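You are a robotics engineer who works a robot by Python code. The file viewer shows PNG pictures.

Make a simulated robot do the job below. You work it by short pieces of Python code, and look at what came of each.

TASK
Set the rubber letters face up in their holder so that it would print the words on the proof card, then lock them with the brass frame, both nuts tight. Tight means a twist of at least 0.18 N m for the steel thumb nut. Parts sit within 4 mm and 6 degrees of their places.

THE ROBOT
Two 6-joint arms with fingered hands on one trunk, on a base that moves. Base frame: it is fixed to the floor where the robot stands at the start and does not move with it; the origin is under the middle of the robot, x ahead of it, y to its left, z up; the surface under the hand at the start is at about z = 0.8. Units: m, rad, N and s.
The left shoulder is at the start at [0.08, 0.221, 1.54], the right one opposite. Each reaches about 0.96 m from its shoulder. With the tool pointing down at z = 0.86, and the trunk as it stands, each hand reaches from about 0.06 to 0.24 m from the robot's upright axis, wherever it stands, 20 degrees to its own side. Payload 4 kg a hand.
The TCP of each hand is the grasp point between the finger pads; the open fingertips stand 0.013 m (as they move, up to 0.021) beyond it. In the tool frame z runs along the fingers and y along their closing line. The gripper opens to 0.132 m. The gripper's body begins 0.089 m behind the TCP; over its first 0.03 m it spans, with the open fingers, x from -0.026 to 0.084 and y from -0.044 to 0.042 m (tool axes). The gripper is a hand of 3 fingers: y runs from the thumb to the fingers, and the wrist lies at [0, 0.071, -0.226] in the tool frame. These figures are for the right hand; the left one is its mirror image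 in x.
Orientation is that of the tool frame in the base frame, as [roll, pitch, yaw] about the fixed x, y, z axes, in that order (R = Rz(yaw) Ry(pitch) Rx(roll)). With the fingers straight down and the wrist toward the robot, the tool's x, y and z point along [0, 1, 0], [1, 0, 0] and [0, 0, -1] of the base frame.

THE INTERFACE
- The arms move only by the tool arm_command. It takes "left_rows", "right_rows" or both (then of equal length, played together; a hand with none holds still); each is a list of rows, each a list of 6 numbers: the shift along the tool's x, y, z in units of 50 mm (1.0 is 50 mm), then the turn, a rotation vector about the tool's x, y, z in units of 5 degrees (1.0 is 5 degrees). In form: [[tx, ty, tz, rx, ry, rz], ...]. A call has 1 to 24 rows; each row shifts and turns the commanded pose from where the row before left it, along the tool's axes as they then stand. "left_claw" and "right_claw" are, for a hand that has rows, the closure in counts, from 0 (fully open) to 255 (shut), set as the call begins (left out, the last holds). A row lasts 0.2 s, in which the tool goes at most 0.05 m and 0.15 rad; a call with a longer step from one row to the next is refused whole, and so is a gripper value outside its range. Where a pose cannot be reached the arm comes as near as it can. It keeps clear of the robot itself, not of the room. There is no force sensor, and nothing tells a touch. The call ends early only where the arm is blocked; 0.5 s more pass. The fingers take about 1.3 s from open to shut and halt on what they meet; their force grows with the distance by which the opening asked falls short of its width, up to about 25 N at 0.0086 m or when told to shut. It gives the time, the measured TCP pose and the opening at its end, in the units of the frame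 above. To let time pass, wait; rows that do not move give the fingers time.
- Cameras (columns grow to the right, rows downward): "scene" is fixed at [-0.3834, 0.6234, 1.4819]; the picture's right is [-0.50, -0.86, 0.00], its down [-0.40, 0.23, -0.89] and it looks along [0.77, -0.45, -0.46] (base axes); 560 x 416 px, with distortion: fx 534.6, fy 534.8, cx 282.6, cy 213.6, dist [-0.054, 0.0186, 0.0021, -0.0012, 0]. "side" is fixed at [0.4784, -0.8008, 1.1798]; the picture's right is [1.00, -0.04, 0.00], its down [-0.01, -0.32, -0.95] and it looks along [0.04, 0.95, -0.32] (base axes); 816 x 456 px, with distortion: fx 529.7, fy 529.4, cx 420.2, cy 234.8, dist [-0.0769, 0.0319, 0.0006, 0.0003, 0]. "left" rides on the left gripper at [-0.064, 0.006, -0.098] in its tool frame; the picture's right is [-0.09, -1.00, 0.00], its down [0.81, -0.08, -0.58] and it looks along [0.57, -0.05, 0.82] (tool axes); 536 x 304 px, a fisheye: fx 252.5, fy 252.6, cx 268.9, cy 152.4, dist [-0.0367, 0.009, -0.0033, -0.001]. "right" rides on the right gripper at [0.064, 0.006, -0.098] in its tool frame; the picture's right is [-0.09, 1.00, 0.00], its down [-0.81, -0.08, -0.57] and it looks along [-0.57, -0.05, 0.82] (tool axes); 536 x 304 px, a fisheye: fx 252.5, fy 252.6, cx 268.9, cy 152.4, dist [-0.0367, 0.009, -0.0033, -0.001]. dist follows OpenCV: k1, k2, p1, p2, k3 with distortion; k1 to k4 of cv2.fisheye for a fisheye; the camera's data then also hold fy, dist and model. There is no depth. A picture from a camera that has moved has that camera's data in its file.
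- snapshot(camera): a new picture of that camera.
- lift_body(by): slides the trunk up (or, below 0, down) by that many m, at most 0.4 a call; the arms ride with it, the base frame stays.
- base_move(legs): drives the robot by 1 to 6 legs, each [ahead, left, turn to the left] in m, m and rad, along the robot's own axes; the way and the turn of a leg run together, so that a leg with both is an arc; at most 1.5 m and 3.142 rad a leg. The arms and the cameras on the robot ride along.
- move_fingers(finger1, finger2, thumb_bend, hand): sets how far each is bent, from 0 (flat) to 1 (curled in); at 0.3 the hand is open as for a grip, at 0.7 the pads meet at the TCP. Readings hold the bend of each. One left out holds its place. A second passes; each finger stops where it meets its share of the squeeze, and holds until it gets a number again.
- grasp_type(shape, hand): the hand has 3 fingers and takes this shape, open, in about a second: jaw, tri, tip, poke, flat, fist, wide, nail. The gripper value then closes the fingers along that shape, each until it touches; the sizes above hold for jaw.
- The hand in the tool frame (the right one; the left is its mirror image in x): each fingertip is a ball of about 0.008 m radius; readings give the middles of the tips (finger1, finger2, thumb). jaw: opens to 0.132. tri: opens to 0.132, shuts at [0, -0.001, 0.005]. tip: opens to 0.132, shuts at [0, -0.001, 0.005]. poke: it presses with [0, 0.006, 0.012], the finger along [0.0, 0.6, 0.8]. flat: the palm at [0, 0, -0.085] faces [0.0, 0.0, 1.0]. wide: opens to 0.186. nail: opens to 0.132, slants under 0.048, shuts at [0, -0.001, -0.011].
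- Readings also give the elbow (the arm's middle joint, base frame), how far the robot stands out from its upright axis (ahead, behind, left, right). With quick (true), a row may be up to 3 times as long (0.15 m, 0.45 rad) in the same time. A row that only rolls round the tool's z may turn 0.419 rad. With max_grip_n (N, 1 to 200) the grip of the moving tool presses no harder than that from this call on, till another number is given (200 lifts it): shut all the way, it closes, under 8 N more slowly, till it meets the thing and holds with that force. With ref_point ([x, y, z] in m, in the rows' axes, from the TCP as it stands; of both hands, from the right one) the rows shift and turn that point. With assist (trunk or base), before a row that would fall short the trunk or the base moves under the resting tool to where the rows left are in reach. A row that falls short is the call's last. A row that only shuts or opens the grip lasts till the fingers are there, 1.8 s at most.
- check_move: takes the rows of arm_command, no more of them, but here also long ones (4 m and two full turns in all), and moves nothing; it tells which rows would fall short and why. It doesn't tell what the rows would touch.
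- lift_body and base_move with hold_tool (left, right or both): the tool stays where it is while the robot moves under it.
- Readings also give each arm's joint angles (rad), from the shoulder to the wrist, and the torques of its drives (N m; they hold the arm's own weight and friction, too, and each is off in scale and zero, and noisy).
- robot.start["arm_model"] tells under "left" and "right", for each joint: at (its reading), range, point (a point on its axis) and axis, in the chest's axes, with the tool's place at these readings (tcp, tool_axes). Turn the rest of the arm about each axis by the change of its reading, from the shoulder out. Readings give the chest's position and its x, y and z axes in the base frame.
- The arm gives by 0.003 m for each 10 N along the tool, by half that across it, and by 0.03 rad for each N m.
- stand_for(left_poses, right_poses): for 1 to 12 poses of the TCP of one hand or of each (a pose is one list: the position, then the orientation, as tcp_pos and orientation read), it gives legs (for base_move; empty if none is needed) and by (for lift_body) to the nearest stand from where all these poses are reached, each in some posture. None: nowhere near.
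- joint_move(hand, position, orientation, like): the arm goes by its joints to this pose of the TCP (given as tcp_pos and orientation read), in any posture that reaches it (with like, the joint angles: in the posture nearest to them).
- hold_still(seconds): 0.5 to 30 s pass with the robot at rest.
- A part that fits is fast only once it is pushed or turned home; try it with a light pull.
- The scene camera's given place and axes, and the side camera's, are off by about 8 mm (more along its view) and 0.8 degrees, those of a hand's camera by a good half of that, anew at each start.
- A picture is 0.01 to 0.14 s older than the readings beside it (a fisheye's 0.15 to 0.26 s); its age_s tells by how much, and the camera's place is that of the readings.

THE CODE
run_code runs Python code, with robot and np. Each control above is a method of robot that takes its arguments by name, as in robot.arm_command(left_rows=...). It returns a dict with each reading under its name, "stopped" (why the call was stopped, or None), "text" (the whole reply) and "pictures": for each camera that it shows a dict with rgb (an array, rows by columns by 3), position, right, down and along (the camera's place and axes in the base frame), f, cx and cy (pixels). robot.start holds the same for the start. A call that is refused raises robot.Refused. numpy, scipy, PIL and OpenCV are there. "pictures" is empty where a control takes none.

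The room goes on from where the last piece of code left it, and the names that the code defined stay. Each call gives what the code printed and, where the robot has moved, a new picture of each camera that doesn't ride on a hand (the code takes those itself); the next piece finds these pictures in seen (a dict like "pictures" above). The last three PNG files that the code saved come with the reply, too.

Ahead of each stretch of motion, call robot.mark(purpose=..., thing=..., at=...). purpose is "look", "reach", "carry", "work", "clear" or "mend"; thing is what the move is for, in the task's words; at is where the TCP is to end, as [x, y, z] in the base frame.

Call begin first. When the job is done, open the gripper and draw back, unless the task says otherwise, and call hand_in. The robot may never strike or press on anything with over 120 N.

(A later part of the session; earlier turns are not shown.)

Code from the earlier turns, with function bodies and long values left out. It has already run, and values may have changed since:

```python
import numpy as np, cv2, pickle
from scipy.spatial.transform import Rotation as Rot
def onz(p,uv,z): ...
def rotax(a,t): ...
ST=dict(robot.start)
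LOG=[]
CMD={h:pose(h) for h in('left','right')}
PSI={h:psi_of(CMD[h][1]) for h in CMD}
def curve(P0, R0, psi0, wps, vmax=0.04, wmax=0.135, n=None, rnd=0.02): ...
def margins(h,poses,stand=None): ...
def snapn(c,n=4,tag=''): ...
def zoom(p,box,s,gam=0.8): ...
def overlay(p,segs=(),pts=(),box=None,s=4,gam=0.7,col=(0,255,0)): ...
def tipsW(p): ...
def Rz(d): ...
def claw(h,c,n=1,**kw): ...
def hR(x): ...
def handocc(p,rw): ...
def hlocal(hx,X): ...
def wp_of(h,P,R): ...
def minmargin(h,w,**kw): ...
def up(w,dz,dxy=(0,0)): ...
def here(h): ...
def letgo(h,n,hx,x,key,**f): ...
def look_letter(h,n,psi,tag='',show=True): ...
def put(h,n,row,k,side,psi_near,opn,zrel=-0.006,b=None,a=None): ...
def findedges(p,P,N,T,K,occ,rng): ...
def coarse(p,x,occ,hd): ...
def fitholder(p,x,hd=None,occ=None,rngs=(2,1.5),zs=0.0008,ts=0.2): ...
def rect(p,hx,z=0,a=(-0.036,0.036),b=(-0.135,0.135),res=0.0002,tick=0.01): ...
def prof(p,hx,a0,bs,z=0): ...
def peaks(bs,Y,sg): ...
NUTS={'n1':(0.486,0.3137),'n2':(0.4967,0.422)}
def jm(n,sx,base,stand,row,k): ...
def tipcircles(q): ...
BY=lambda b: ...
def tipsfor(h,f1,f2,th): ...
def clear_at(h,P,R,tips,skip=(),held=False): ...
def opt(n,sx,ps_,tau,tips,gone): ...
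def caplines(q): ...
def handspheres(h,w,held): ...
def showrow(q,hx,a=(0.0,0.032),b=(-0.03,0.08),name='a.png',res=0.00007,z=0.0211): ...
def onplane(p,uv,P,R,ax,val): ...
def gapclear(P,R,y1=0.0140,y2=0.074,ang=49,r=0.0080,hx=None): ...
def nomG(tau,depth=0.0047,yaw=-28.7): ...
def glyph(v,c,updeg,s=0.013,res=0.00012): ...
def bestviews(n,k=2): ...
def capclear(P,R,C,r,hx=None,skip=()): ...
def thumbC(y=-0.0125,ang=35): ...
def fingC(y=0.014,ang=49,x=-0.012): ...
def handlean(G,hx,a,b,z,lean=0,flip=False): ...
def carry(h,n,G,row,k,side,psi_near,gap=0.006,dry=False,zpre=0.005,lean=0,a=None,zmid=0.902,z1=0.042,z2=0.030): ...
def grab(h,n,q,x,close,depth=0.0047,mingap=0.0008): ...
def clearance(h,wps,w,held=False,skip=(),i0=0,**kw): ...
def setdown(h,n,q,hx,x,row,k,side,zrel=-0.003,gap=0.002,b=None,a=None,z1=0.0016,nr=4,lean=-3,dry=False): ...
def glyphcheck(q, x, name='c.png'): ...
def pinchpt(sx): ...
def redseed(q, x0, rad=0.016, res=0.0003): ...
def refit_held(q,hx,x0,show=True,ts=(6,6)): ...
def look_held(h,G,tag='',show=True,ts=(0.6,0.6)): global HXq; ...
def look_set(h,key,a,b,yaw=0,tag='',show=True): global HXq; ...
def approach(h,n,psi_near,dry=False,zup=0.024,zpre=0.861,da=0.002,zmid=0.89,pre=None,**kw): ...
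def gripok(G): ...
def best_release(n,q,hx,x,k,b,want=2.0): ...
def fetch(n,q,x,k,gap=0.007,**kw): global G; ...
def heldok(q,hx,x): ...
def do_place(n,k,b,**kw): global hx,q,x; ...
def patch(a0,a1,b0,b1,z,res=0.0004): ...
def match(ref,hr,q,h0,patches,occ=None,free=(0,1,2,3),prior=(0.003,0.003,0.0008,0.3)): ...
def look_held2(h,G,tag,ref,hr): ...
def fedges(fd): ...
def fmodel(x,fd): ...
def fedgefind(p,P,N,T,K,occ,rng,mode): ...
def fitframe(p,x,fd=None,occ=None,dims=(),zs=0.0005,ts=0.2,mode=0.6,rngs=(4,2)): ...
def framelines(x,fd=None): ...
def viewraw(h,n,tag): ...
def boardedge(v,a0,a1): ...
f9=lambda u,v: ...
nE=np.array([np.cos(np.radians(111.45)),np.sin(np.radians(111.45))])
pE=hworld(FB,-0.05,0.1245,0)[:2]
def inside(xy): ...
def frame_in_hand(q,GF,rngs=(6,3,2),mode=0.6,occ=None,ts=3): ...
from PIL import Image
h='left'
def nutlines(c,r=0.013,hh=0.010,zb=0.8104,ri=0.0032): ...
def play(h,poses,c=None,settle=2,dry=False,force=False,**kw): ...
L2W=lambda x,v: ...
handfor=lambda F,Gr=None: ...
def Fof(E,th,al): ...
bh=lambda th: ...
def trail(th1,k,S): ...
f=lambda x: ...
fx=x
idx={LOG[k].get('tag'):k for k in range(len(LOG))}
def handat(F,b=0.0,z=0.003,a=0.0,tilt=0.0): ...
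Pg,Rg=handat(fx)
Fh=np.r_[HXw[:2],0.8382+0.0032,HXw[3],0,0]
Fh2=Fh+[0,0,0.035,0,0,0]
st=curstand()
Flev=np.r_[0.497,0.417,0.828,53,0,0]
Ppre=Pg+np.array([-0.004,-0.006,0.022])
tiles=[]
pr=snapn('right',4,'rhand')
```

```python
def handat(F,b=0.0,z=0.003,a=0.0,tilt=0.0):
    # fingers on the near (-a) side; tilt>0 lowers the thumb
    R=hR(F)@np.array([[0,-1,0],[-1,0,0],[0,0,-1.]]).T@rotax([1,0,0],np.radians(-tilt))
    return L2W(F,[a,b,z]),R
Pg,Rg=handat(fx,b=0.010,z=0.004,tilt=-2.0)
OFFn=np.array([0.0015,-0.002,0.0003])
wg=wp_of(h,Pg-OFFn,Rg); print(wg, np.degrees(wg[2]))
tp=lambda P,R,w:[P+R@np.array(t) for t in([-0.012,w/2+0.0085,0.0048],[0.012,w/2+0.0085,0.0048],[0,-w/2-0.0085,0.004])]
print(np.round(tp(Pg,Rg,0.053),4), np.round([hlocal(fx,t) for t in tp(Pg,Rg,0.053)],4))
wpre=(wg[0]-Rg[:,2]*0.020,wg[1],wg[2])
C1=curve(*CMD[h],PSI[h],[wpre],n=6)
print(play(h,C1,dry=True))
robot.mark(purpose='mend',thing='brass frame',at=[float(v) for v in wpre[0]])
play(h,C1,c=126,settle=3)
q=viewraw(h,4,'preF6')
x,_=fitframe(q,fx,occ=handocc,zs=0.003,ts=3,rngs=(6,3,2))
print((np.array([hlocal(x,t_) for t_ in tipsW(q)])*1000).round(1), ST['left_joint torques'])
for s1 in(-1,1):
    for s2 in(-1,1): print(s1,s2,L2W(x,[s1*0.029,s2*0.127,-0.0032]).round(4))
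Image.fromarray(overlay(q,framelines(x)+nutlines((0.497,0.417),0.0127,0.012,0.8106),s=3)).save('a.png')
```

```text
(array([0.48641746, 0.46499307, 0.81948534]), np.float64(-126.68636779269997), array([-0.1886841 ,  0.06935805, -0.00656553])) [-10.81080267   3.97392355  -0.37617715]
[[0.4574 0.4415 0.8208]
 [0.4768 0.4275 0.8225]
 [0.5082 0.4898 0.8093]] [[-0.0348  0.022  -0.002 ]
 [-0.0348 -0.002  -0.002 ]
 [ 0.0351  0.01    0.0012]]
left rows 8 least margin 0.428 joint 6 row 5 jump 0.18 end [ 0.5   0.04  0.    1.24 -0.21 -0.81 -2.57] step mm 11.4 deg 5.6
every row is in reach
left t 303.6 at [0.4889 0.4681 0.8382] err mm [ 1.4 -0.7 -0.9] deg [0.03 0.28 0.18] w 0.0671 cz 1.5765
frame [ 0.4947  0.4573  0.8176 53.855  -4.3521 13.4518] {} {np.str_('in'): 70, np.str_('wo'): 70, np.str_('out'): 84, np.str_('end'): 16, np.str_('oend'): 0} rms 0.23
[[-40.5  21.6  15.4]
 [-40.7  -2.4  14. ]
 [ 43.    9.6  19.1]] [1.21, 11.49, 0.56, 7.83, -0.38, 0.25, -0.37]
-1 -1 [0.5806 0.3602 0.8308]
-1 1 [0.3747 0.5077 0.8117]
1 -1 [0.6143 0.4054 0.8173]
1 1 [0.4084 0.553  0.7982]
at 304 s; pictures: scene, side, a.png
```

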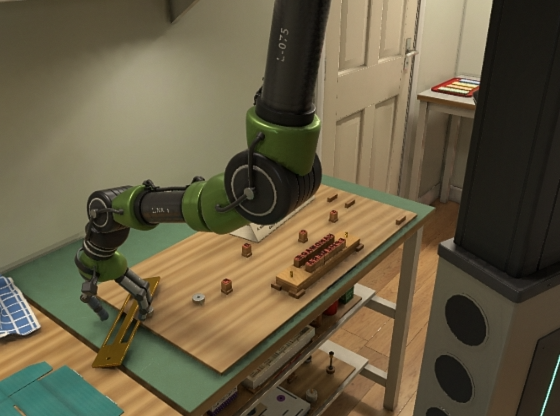

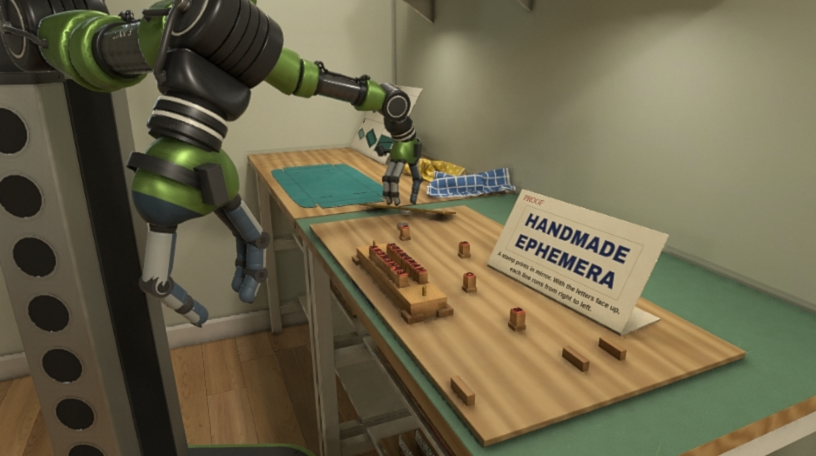

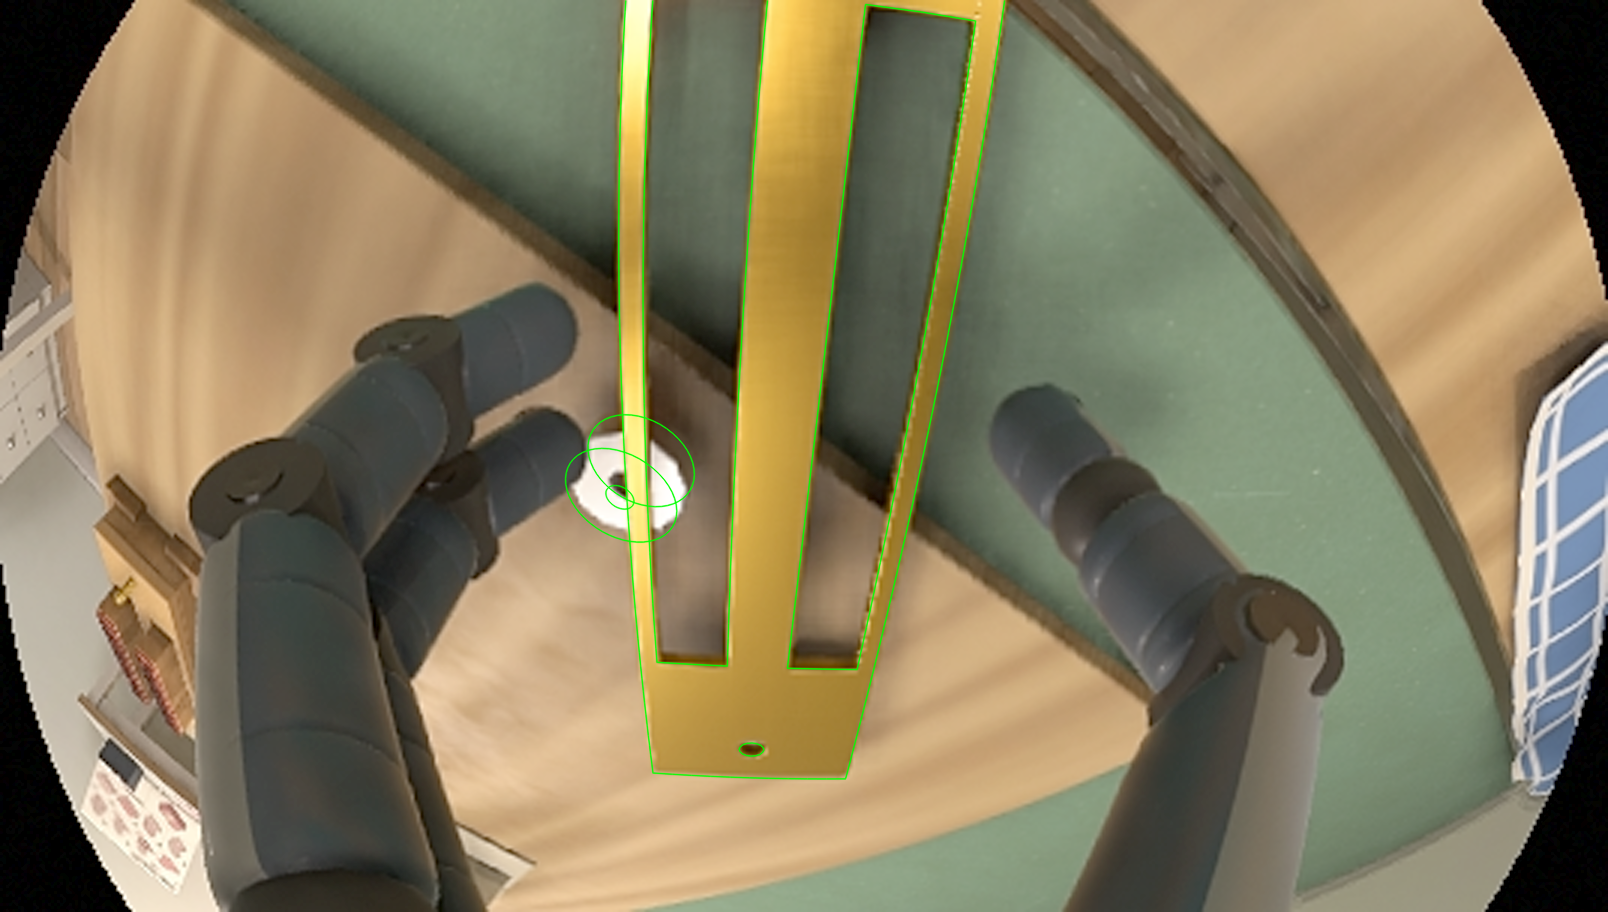

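```python
fx=x.copy()
n2=onz(q,np.array([(620+.5)/3-.5,(484+.5)/3-.5]),0.8226); print(n2,hlocal(fx,n2))
qd=LOG[idx['drop2']]['view']; print(onz(qd,np.array([(759+.5)/3-.5,(621+.5)/3-.5]),0.8226))
Image.fromarray(overlay(q,nutlines(n2,0.0127,0.012,0.8106),box=(170,125,250,195),s=12,gam=0.8)).save('a.png')
print(ST['left_fingertips'])
```

```text
[0.49427917 0.41954407 0.8226    ] [-0.0309042  -0.02196087 -0.0039246 ]
[0.49586149 0.41737487 0.8226    ]
[[-0.0121, 0.041, 0.005], [0.0119, 0.0412, 0.0061], [-0.0001, -0.0426, 0.0048]]
at 304 s; pictures: a.png
```

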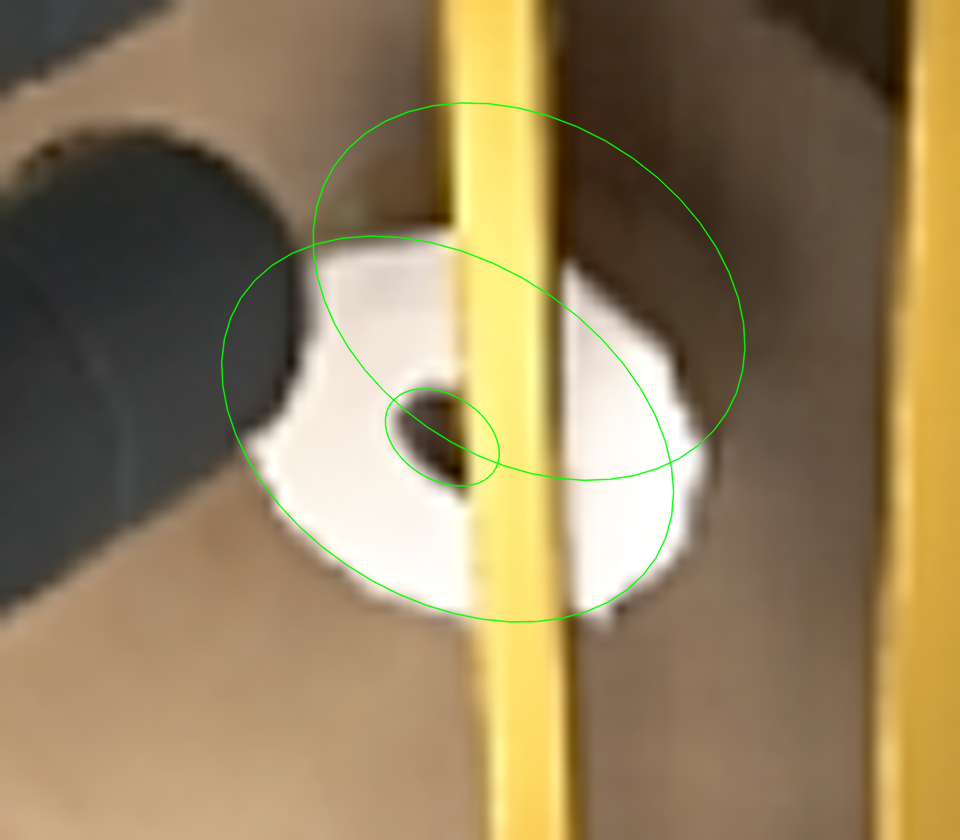

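```python
NUTS['n2']=(0.4953,0.4204)
fx[2]-=0.0003
OFFn=np.array([0.0015,-0.001,-0.0003])
Pg,Rg=handat(fx,b=0.0115,z=0.0035,tilt=-1.4)
print(np.round(tp(Pg,Rg,0.053),4), np.round([hlocal(fx,t) for t in tp(Pg,Rg,0.053)],4), np.round(tp(Pg,Rg,0.067),4))
w1=wp_of(h,Pg-OFFn+[0,0,0.002],Rg)
C1=curve(*CMD[h],PSI[h],[w1],n=4)
robot.mark(purpose='mend',thing='brass frame',at=[float(v) for v in w1[0]])
play(h,C1,settle=3)
q=viewraw(h,4,'atF6')
x,_=fitframe(q,fx,occ=handocc,zs=0.003,ts=3,rngs=(6,3,2))
print((np.array([hlocal(x,t_) for t_ in tipsW(q)])*1000).round(1), tipsW(q).round(4), ST['left_fingertips'], ST['left_joint torques'])
Image.fromarray(overlay(q,framelines(x),box=(100,60,420,220),s=5)).save('a.png')
```

```text
[[0.4553 0.4433 0.8215]
 [0.4747 0.4293 0.8233]
 [0.5058 0.4915 0.8086]] [[-0.0349  0.0235 -0.0022]
 [-0.0349 -0.0005 -0.0022]
 [ 0.0351  0.0115  0.0004]] [[0.4512 0.4378 0.823 ]
 [0.4706 0.4238 0.8248]
 [0.5099 0.497  0.8071]]
left t 305.1 at [0.4858 0.4653 0.823 ] err mm [ 1.6 -0.5  0.9] deg [ 0.4  -0.05 -0.09] w 0.0662 cz 1.5775
frame [ 0.4946  0.4572  0.8183 53.6938 -4.1493 13.7835] {} {np.str_('in'): 70, np.str_('wo'): 70, np.str_('out'): 85, np.str_('end'): 18, np.str_('oend'): 0} rms 0.29
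[[-40.8  23.6  -0.8]
 [-40.9  -0.4  -1.9]
 [ 42.2  11.1   3.1]] [[0.4518 0.4391 0.8256]
 [0.471  0.4247 0.8262]
 [0.5105 0.4973 0.8105]] [[-0.0121, 0.041, 0.005], [0.0119, 0.0412, 0.0061], [0.0005, -0.0421, 0.0041]] [0.71, 8.66, 0.31, 7.05, -0.25, -0.11, -0.38]
at 305 s; pictures: scene, side, a.png
```

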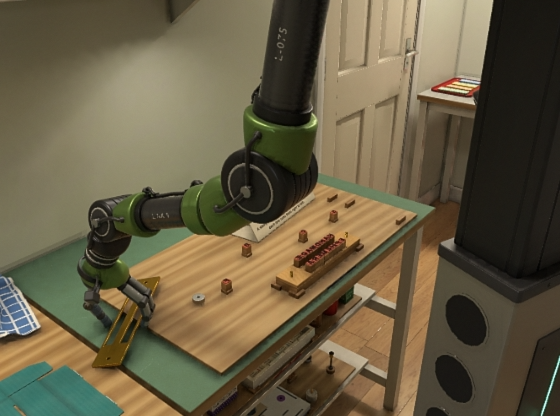

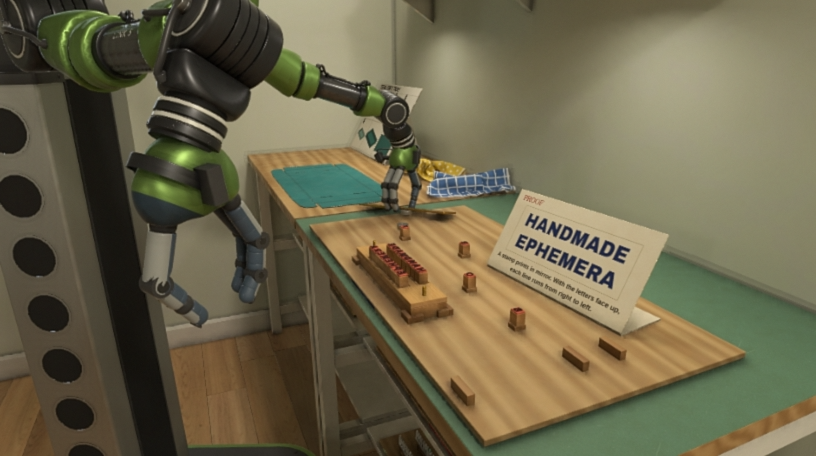

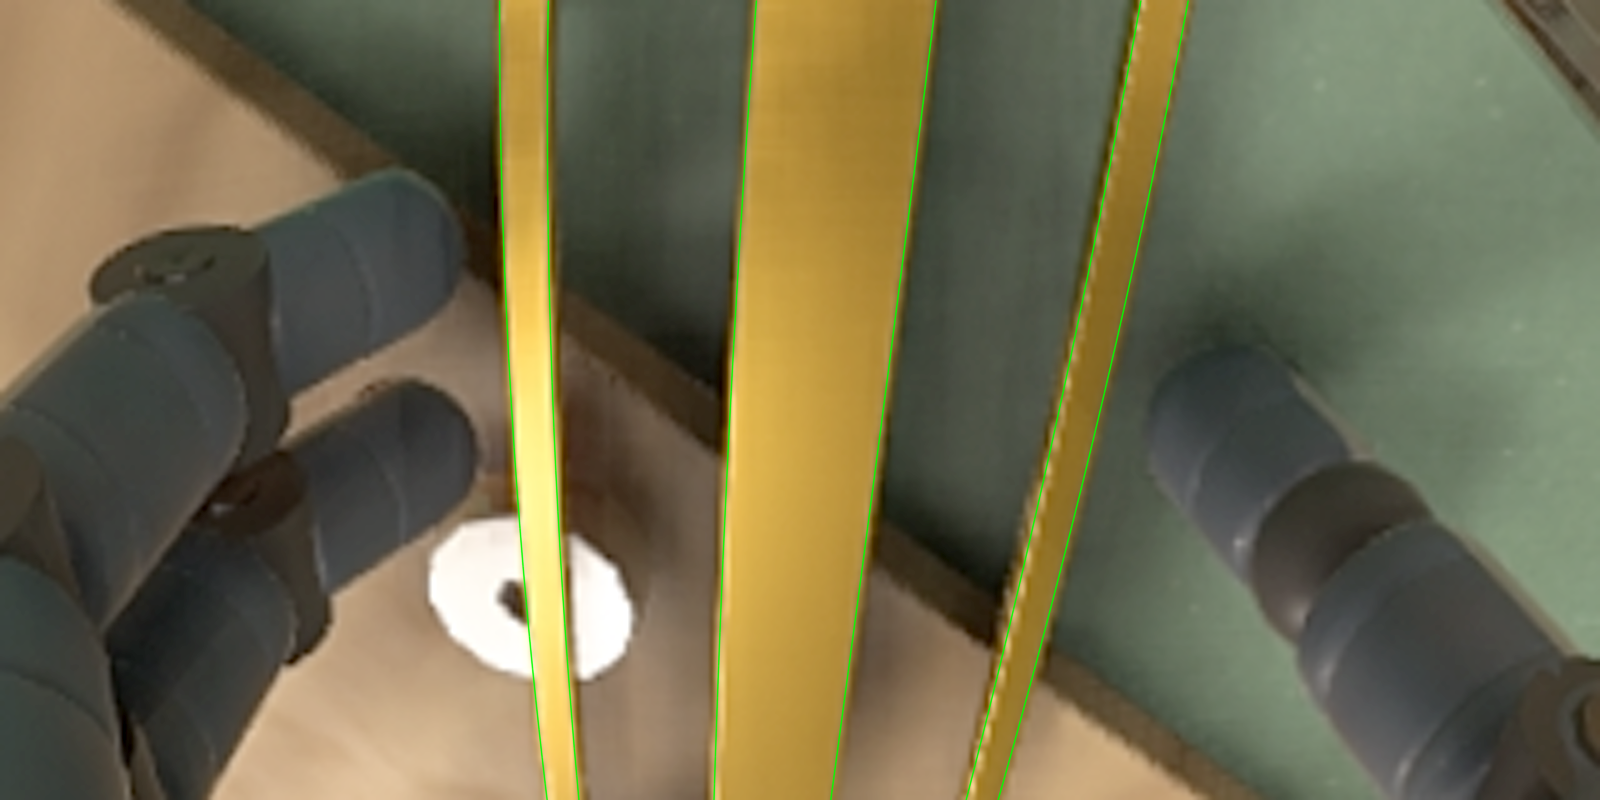

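```python
fx=x.copy()
w1=here(h); w1=(w1[0]+np.array([0,0,-0.0015]),w1[1],w1[2])
robot.mark(purpose='mend',thing='brass frame',at=[float(v) for v in w1[0]])
play(h,curve(*CMD[h],PSI[h],[w1],n=2),c=163,settle=3,max_grip_n=22)
q=viewraw(h,4,'gripF6')
x,_=fitframe(q,fx,occ=handocc,zs=0.003,ts=3,rngs=(6,3,2))
print((np.array([hlocal(x,t_) for t_ in tipsW(q)])*1000).round(1), tipsW(q).round(4), ST['left_fingertips'], ST['left_joint torques'])
Image.fromarray(overlay(q,pts=tipsW(q),box=(100,60,420,220),s=5)).save('a.png')
```

```text
left t 307.1 at [0.4853 0.4646 0.8221] err mm [ 1.1 -1.2  1.5] deg [ 0.04  0.13 -0.01] w 0.0531 cz 1.5774
frame [ 0.4943  0.4567  0.8196 53.9048 -4.252  14.0524] {} {np.str_('in'): 70, np.str_('wo'): 61, np.str_('out'): 67, np.str_('end'): 18, np.str_('oend'): 0} rms 0.31
[[-34.7  23.1  -2.6]
 [-34.2  -0.5  -2.8]
 [ 35.1  11.4   1.9]] [[0.4553 0.4424 0.8238]
 [0.4747 0.4291 0.8252]
 [0.5056 0.4911 0.812 ]] [[-0.0113, 0.0352, 0.005], [0.0123, 0.0347, 0.0052], [0.0003, -0.0347, 0.0029]] [1.26, 9.46, -0.26, 6.76, -0.4, -0.06, -0.5]
at 307 s; pictures: scene, side, a.png
```

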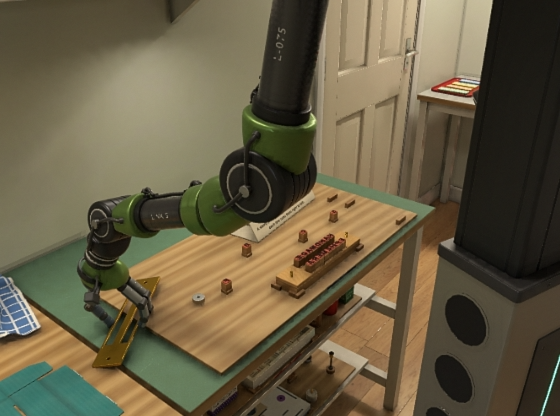

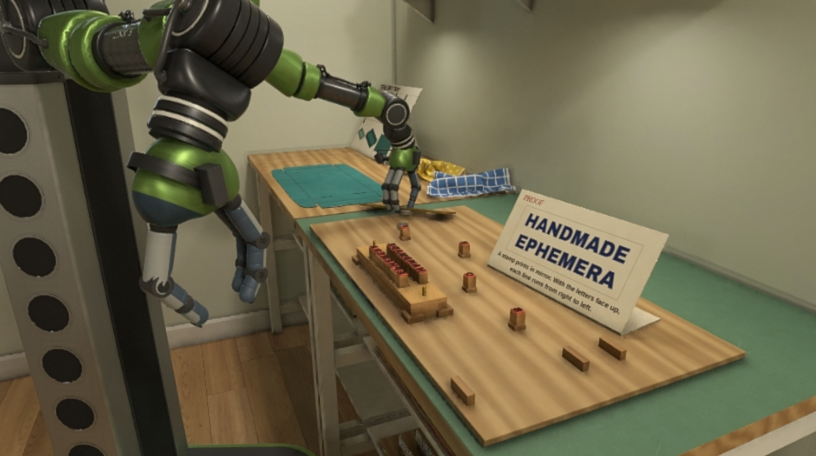

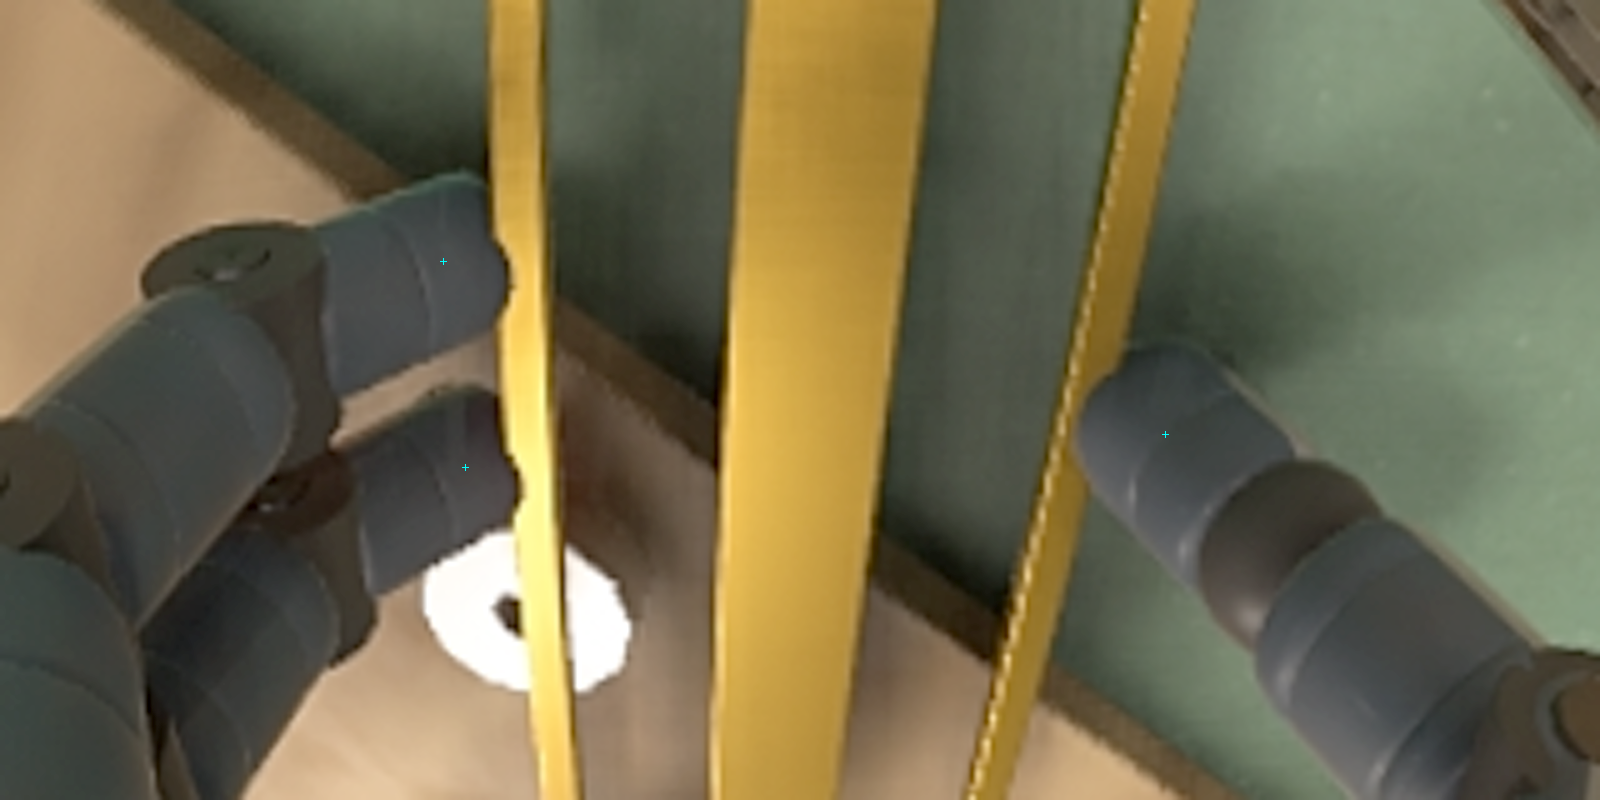

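```python
GF6=(q['R'].T@(x[:3]-q['tcp']),q['R'].T@hR(x)); fx=x.copy()
P0,R0=CMD[h]
def rotabout(P,R,pt,axis,deg):
    Q=Rot.from_rotvec(np.radians(deg)*np.array(axis)/np.linalg.norm(axis)).as_matrix(); return pt+Q@(P-pt),Q@R
bax=hR(fx)[:,1]; piv=L2W(fx,[-0.029,0,0])-OFFn
P1,R1=rotabout(P0,R0,piv,bax,-3.0); P1=P1+[0,0,0.0035]
print((np.array(tp(P1,R1,0.053))-np.array(tp(P0,R0,0.053))).round(4))
robot.mark(purpose='carry',thing='brass frame',at=[float(v) for v in P1])
play(h,curve(P0,R0,PSI[h],[wp_of(h,P1,R1)],n=4),settle=3)
q=viewraw(h,4,'liftF6')
x,GF7=frame_in_hand(q,GF6,rngs=(10,6,3,2))
print(ST['left_fingertips'], ST['left_joint torques'])
for s1 in(-1,1):
    for s2 in(-1,1): print(s1,s2,L2W(x,[s1*0.029,s2*0.127,-0.0032]).round(4))
Image.fromarray(overlay(q,framelines(x),pts=tipsW(q),s=3)).save('a.png')
```

```text
[[0.0001 0.0001 0.0032]
 [0.0001 0.0001 0.0032]
 [0.0003 0.0008 0.0068]]
left t 309.1 at [0.4852 0.4646 0.8273] err mm [ 1.  -1.5  1.6] deg [ 0.34 -0.09  0.26] w 0.0466 cz 1.5774
frame [ 0.4958  0.4585  0.8186 54.0255 -4.2571 14.2574] {} {np.str_('in'): 70, np.str_('wo'): 64, np.str_('out'): 59, np.str_('end'): 18, np.str_('oend'): 0} rms 0.29
in hand [11.51 -2.55  9.24] [-5.54  0.02  0.04] tips [[-35.4, 24.0, -1.0], [-36.1, -0.5, 0.1], [26.8, 11.2, 9.0]]
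[[-0.0125, 0.0328, 0.0068], [0.012, 0.0334, 0.0056], [0.0003, -0.0301, 0.0029]] [1.37, 10.58, 0.67, 6.79, -0.17, 0.33, -0.44]
-1 -1 [0.582  0.3616 0.832 ]
-1 1 [0.3756 0.5085 0.8134]
1 -1 [0.6154 0.4068 0.8177]
1 1 [0.409  0.5537 0.7991]
at 309 s; pictures: scene, side, a.png
```

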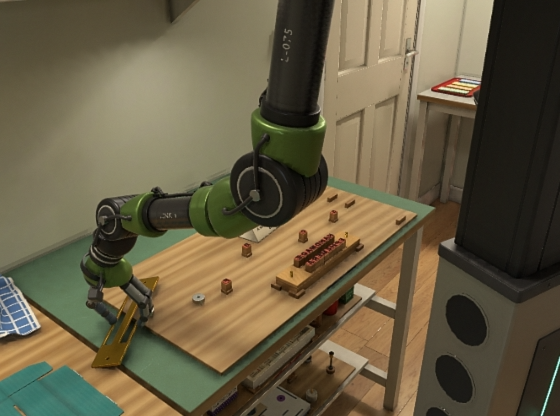

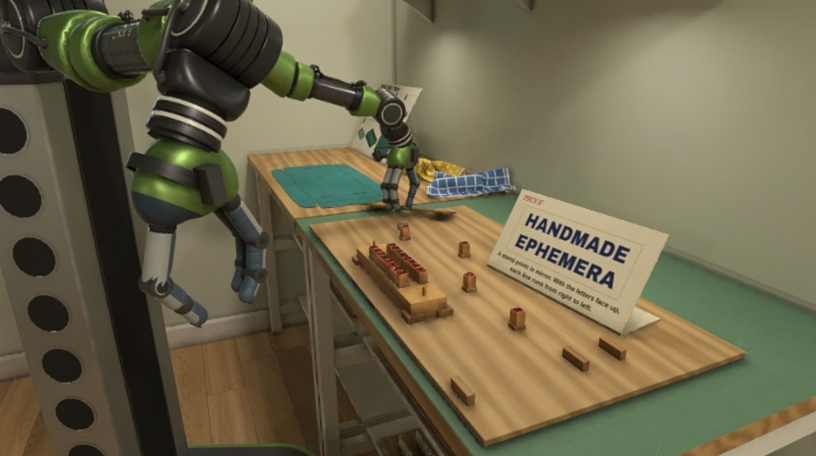

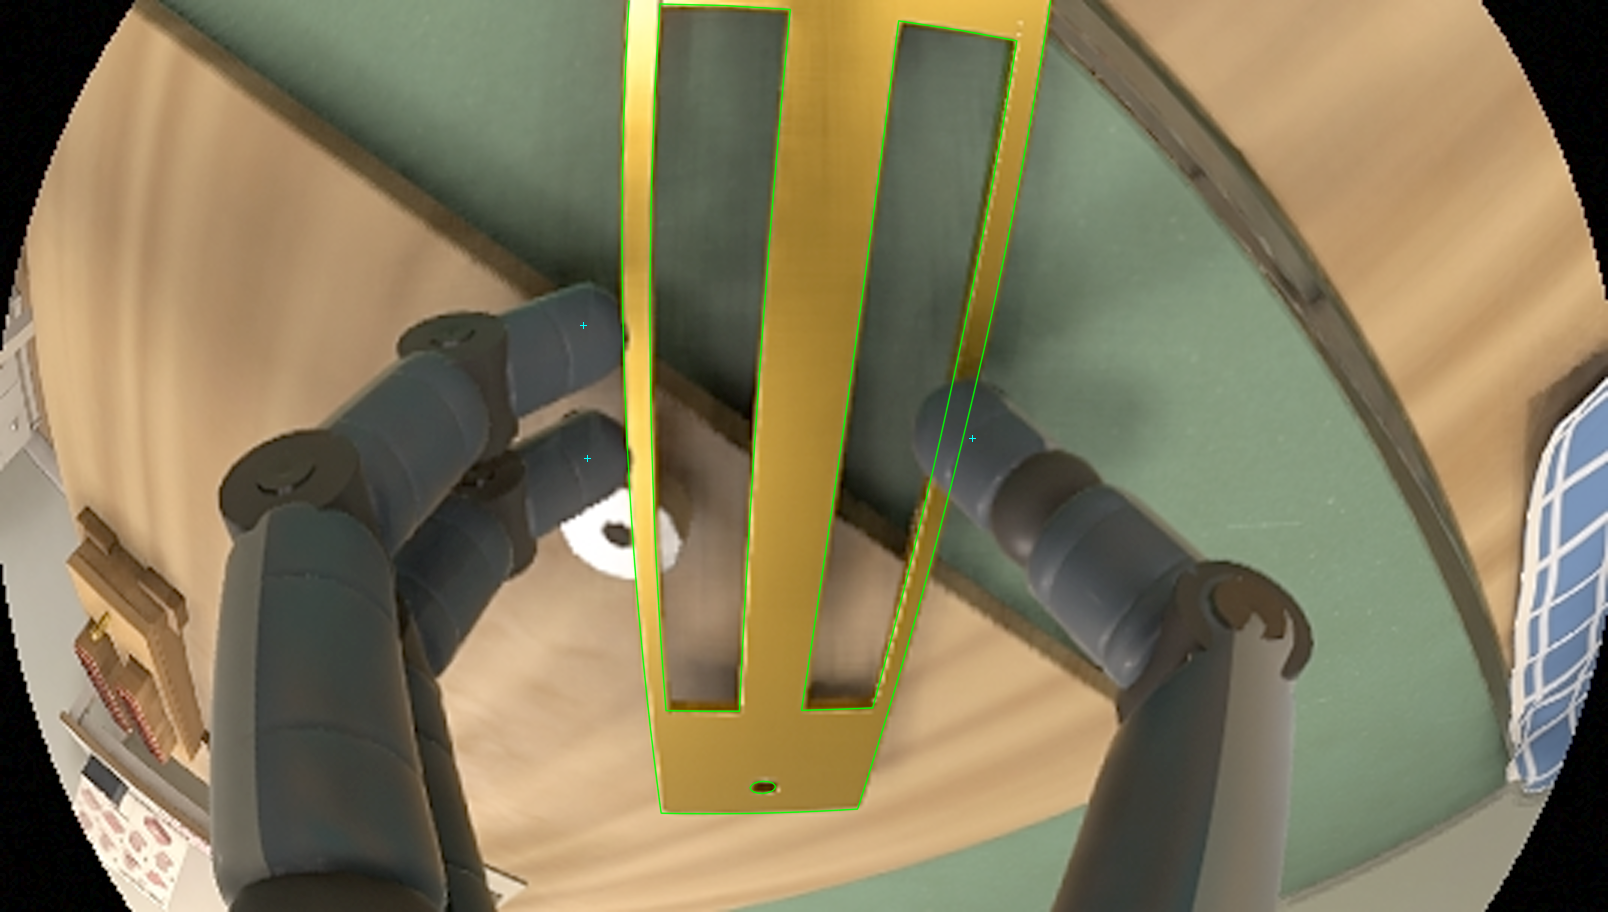

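```python
fx=x.copy()
Pa,Ra=LOG[[k for k in range(len(LOG)) if LOG[k].get('tag')=='atF6'][0]]['view']['cmd'][0],LOG[[k for k in range(len(LOG)) if LOG[k].get('tag')=='atF6'][0]]['view']['cmdR']
ah=np.r_[np.cos(np.radians(fx[3])),np.sin(np.radians(fx[3])),0]; bhh=bh(fx[3])
Pb=Pa+ah*0.003
P0,R0=CMD[h]
poses=[(P0,R0),(P0+ah*0.002,R0)]+curve(P0+ah*0.002,R0,PSI[h],[wp_of(h,Pb-bhh*0.001+[0,0,0.0003],Ra),wp_of(h,Pb-bhh*0.014+[0,0,0.0003],Ra)],n=6)
robot.mark(purpose='mend',thing='brass frame',at=[float(v) for v in poses[-1][0]])
play(h,poses,c=139,settle=3)
q=viewraw(h,4,'slideF7')
x,_=fitframe(q,fx,occ=handocc,zs=0.003,ts=3,rngs=(12,6,3,2))
print('moved',hlocal(fx,x[:3]).round(4))
print((np.array([hlocal(x,t_) for t_ in tipsW(q)])*1000).round(1), tipsW(q).round(4), ST['left_fingertips'], ST['left_joint torques'], inside(tipsW(q)[2,:2]))
edge=[np.array([np.r_[pE+s_*np.array([nE[1],-nE[0]]),0.8104] for s_ in(-0.12,0.08)])]
Image.fromarray(overlay(q,framelines(x)+edge,pts=tipsW(q),s=3)).save('a.png')
```

```text
left t 312.3 at [0.498  0.4579 0.8228] err mm [ 0.7 -2.1  0.4] deg [ 0.11 -0.06  0.24] w 0.0603 cz 1.5774
frame [ 0.4973  0.4587  0.818  54.7789 -3.9557 13.4399] {} {np.str_('in'): 66, np.str_('wo'): 66, np.str_('out'): 72, np.str_('end'): 12, np.str_('oend'): 0} rms 0.22
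moved [ 0.0012 -0.001  -0.0005]
[[-39.6  11.   -3. ]
 [-40.3 -13.4  -1.9]
 [ 37.7  -1.9   1.4]] [[0.4656 0.433  0.8235]
 [0.4852 0.4188 0.8264]
 [0.5203 0.4877 0.8107]] [[-0.0119, 0.0386, 0.0065], [0.0125, 0.039, 0.0055], [0.0, -0.0389, 0.0042]] [0.9, 11.1, -0.51, 7.44, 0.2, 0.32, -0.29] -0.029764883112441146
at 312 s; pictures: scene, side, a.png
```

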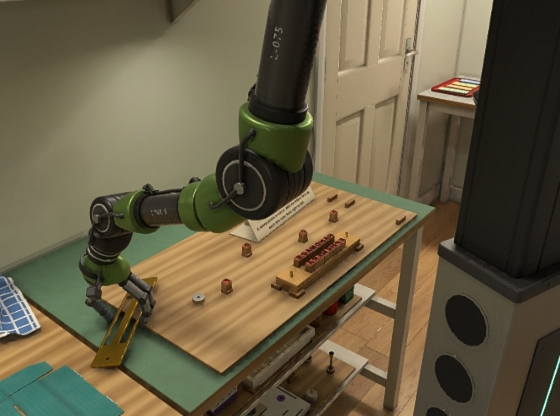

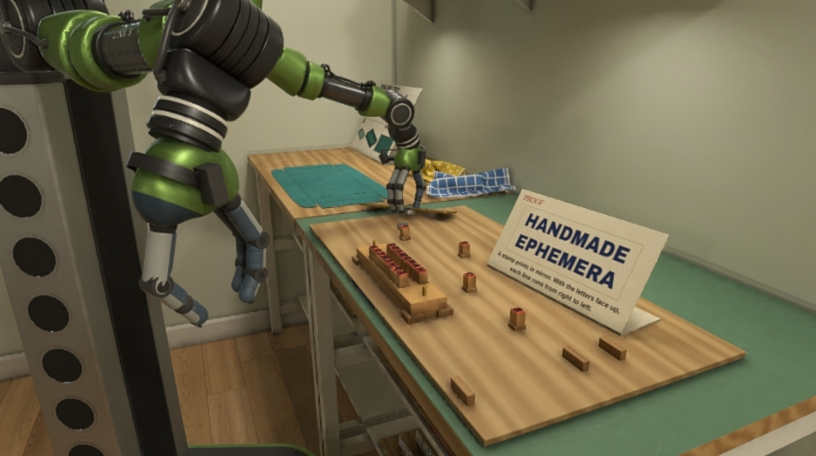

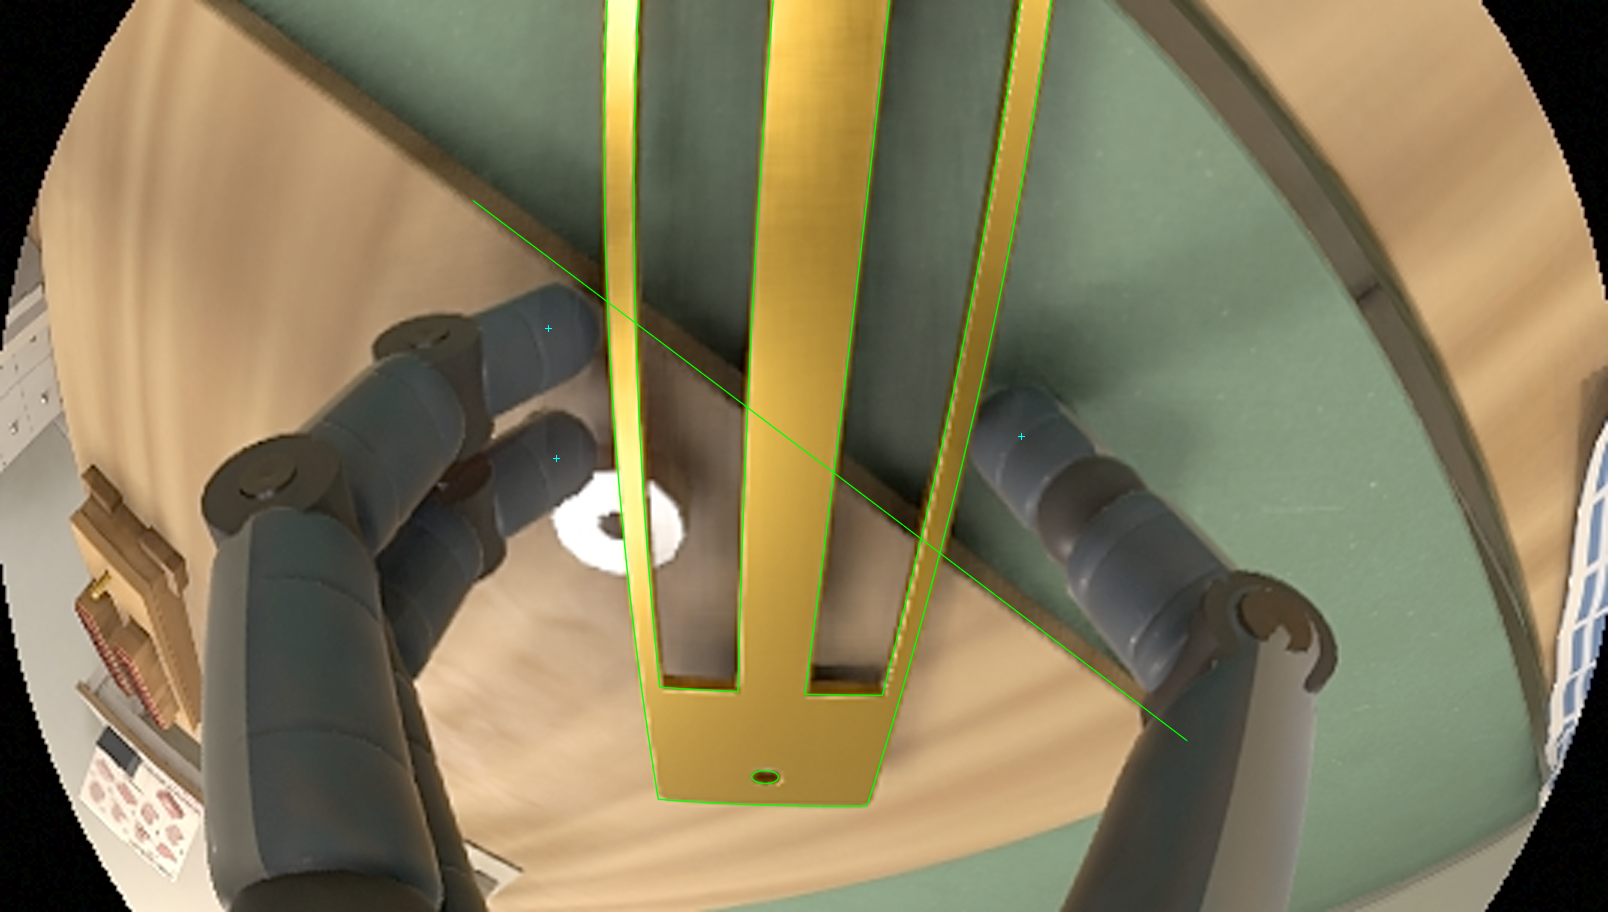

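```python
fx=x.copy(); ah=np.r_[np.cos(np.radians(fx[3])),np.sin(np.radians(fx[3])),0]; bhh=bh(fx[3])
P0,R0=CMD[h]
Rn=Rz(0.8)@R0
Ps=P0-ah*0.0008+bhh*0.001+[0,0,-0.0005]
Pe=Ps-bhh*0.0215+[0,0,-0.0003]
poses=[(P0-ah*0.0004,R0),(Ps,Rn),(Ps,Rn)]+curve(Ps,Rn,PSI[h]+0.8,[wp_of(h,Pe,Rn)],n=5)
robot.mark(purpose='mend',thing='brass frame',at=[float(v) for v in Pe])
play(h,poses,c=150,settle=3)
q=viewraw(h,4,'dragF7')
x0=fx.copy(); x0[:3]-=bhh*0.021
x,_=fitframe(q,x0,occ=handocc,zs=0.003,ts=3,rngs=(12,6,3,2))
print('moved',hlocal(fx,x[:3]).round(4))
print((np.array([hlocal(x,t_) for t_ in tipsW(q)])*1000).round(1), tipsW(q).round(4), ST['left_fingertips'], ST['left_joint torques'], inside(tipsW(q)[2,:2]))
Image.fromarray(overlay(q,framelines(x)+edge,pts=tipsW(q),s=3)).save('a.png')
```

```text
left t 315.2 at [0.5147 0.4465 0.8225] err mm [ 1.1 -1.   0.9] deg [ 0.07  0.18 -0.12] w 0.0551 cz 1.5774
frame [ 0.5122  0.4468  0.8193 54.5746 -4.3001 12.6544] {} {np.str_('in'): 65, np.str_('wo'): 63, np.str_('out'): 65, np.str_('end'): 12, np.str_('oend'): 0} rms 0.24
moved [-0.0012 -0.019  -0.0003]
[[-34.8   9.5  -2.2]
 [-36.  -14.3  -2.3]
 [ 37.3  -2.6  -0.2]] [[0.4844 0.4243 0.8241]
 [0.5031 0.4097 0.8259]
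 [0.5356 0.4748 0.8111]] [[-0.012, 0.0353, 0.0051], [0.0118, 0.0365, 0.0052], [0.0001, -0.0368, 0.0038]] [0.97, 12.51, -0.4, 7.65, 0.1, 0.43, -0.28] -0.012180355694244093
at 315 s; pictures: scene, side, a.png
```

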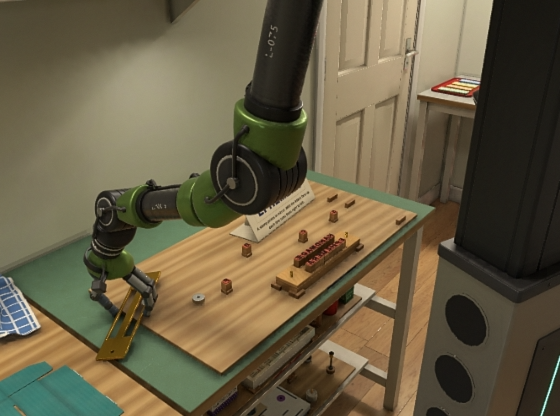

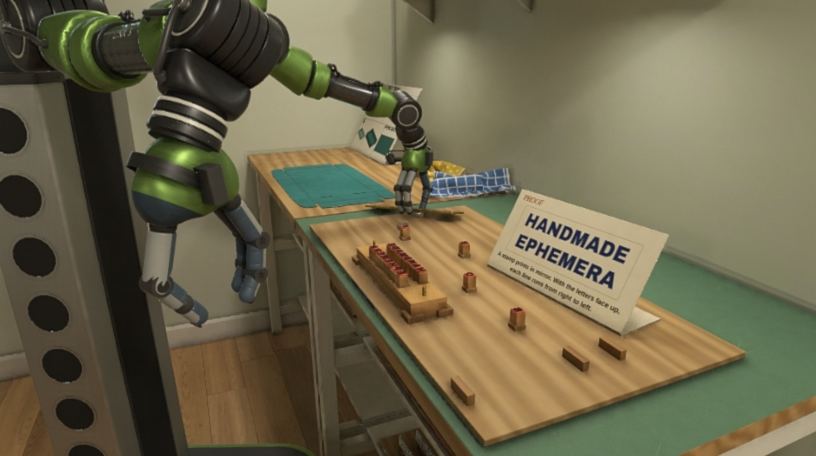

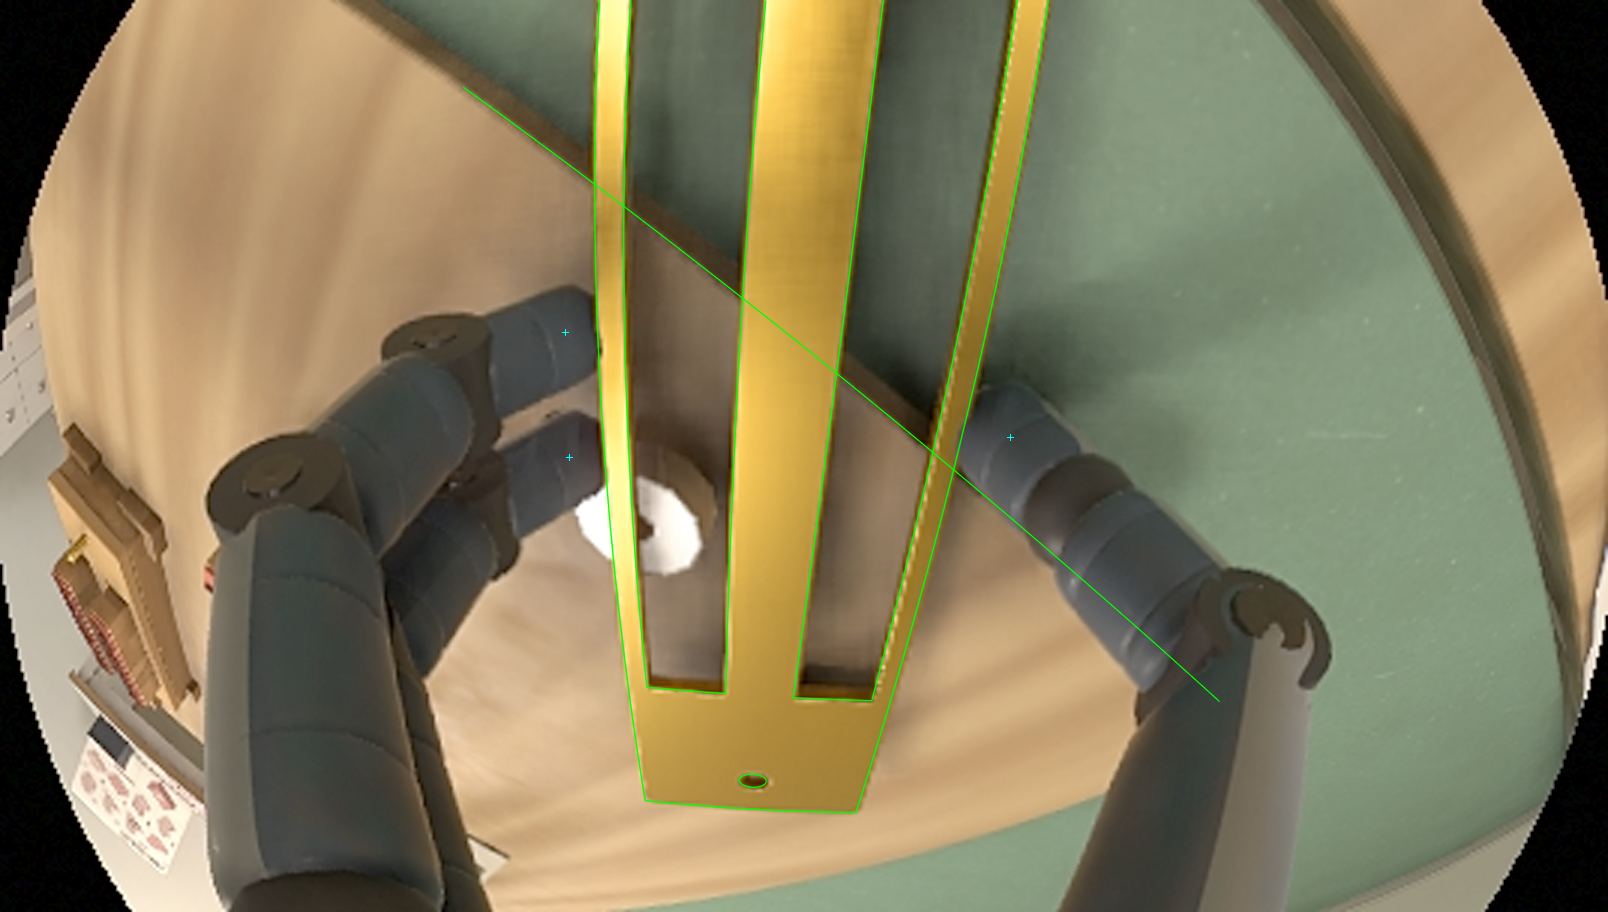

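```python
fx=x.copy(); bax=hR(fx)[:,1]
P0,R0=CMD[h]; piv=L2W(fx,[-0.035,0,0])-OFFn
P1,R1=rotabout(P0,R0,piv,bax,1.2); P1=P1+[0,0,0.0002]
print((np.array(tp(P1,R1,0.053))-np.array(tp(P0,R0,0.053))).round(4))
robot.mark(purpose='reach',thing='brass frame',at=[float(v) for v in P1])
play(h,[(P1,R1)],settle=1)
claw(h,163,n=2,max_grip_n=20)
q=viewraw(h,4,'gripF7')
x,_=fitframe(q,fx,occ=handocc,zs=0.003,ts=3,rngs=(6,3,2))
print((np.array([hlocal(x,t_) for t_ in tipsW(q)])*1000).round(1), tipsW(q).round(4), ST['left_fingertips'], ST['left_joint torques'], inside(tipsW(q)[2,:2]))
Image.fromarray(overlay(q,pts=tipsW(q),box=(130,80,390,190),s=6,gam=0.55)).save('a.png')
```

```text
[[-0.     -0.0001  0.0002]
 [-0.     -0.0001  0.0002]
 [-0.0001 -0.0004 -0.0012]]
left t 315.8 at [0.515  0.4467 0.8227] err mm [ 1.5 -0.7  1.6] deg [ 0.45 -0.16 -0.14] w 0.0551 cz 1.5775
claw 163 t 316.9 w 0.0533 [[-0.0119, 0.0349, 0.0054], [0.0123, 0.0351, 0.0047], [0.0002, -0.0337, 0.0029]] [0.54, 0.54, 0.53] None
frame [ 0.513   0.4465  0.8196 54.517  -4.6031 12.6847] {} {np.str_('in'): 65, np.str_('wo'): 55, np.str_('out'): 65, np.str_('end'): 12, np.str_('oend'): 0} rms 0.22
[[-34.2   9.1  -2.6]
 [-34.3 -15.1  -2. ]
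 [ 34.5  -2.8  -0.4]] [[0.4858 0.4242 0.8238]
 [0.5055 0.4104 0.8264]
 [0.535  0.4721 0.8119]] [[-0.0119, 0.0349, 0.0054], [0.0123, 0.0351, 0.0047], [0.0002, -0.0337, 0.0029]] [0.8, 11.1, 0.24, 6.56, 0.02, 0.03, -0.39] -0.009858168006703673
at 317 s; pictures: scene, side, a.png
```

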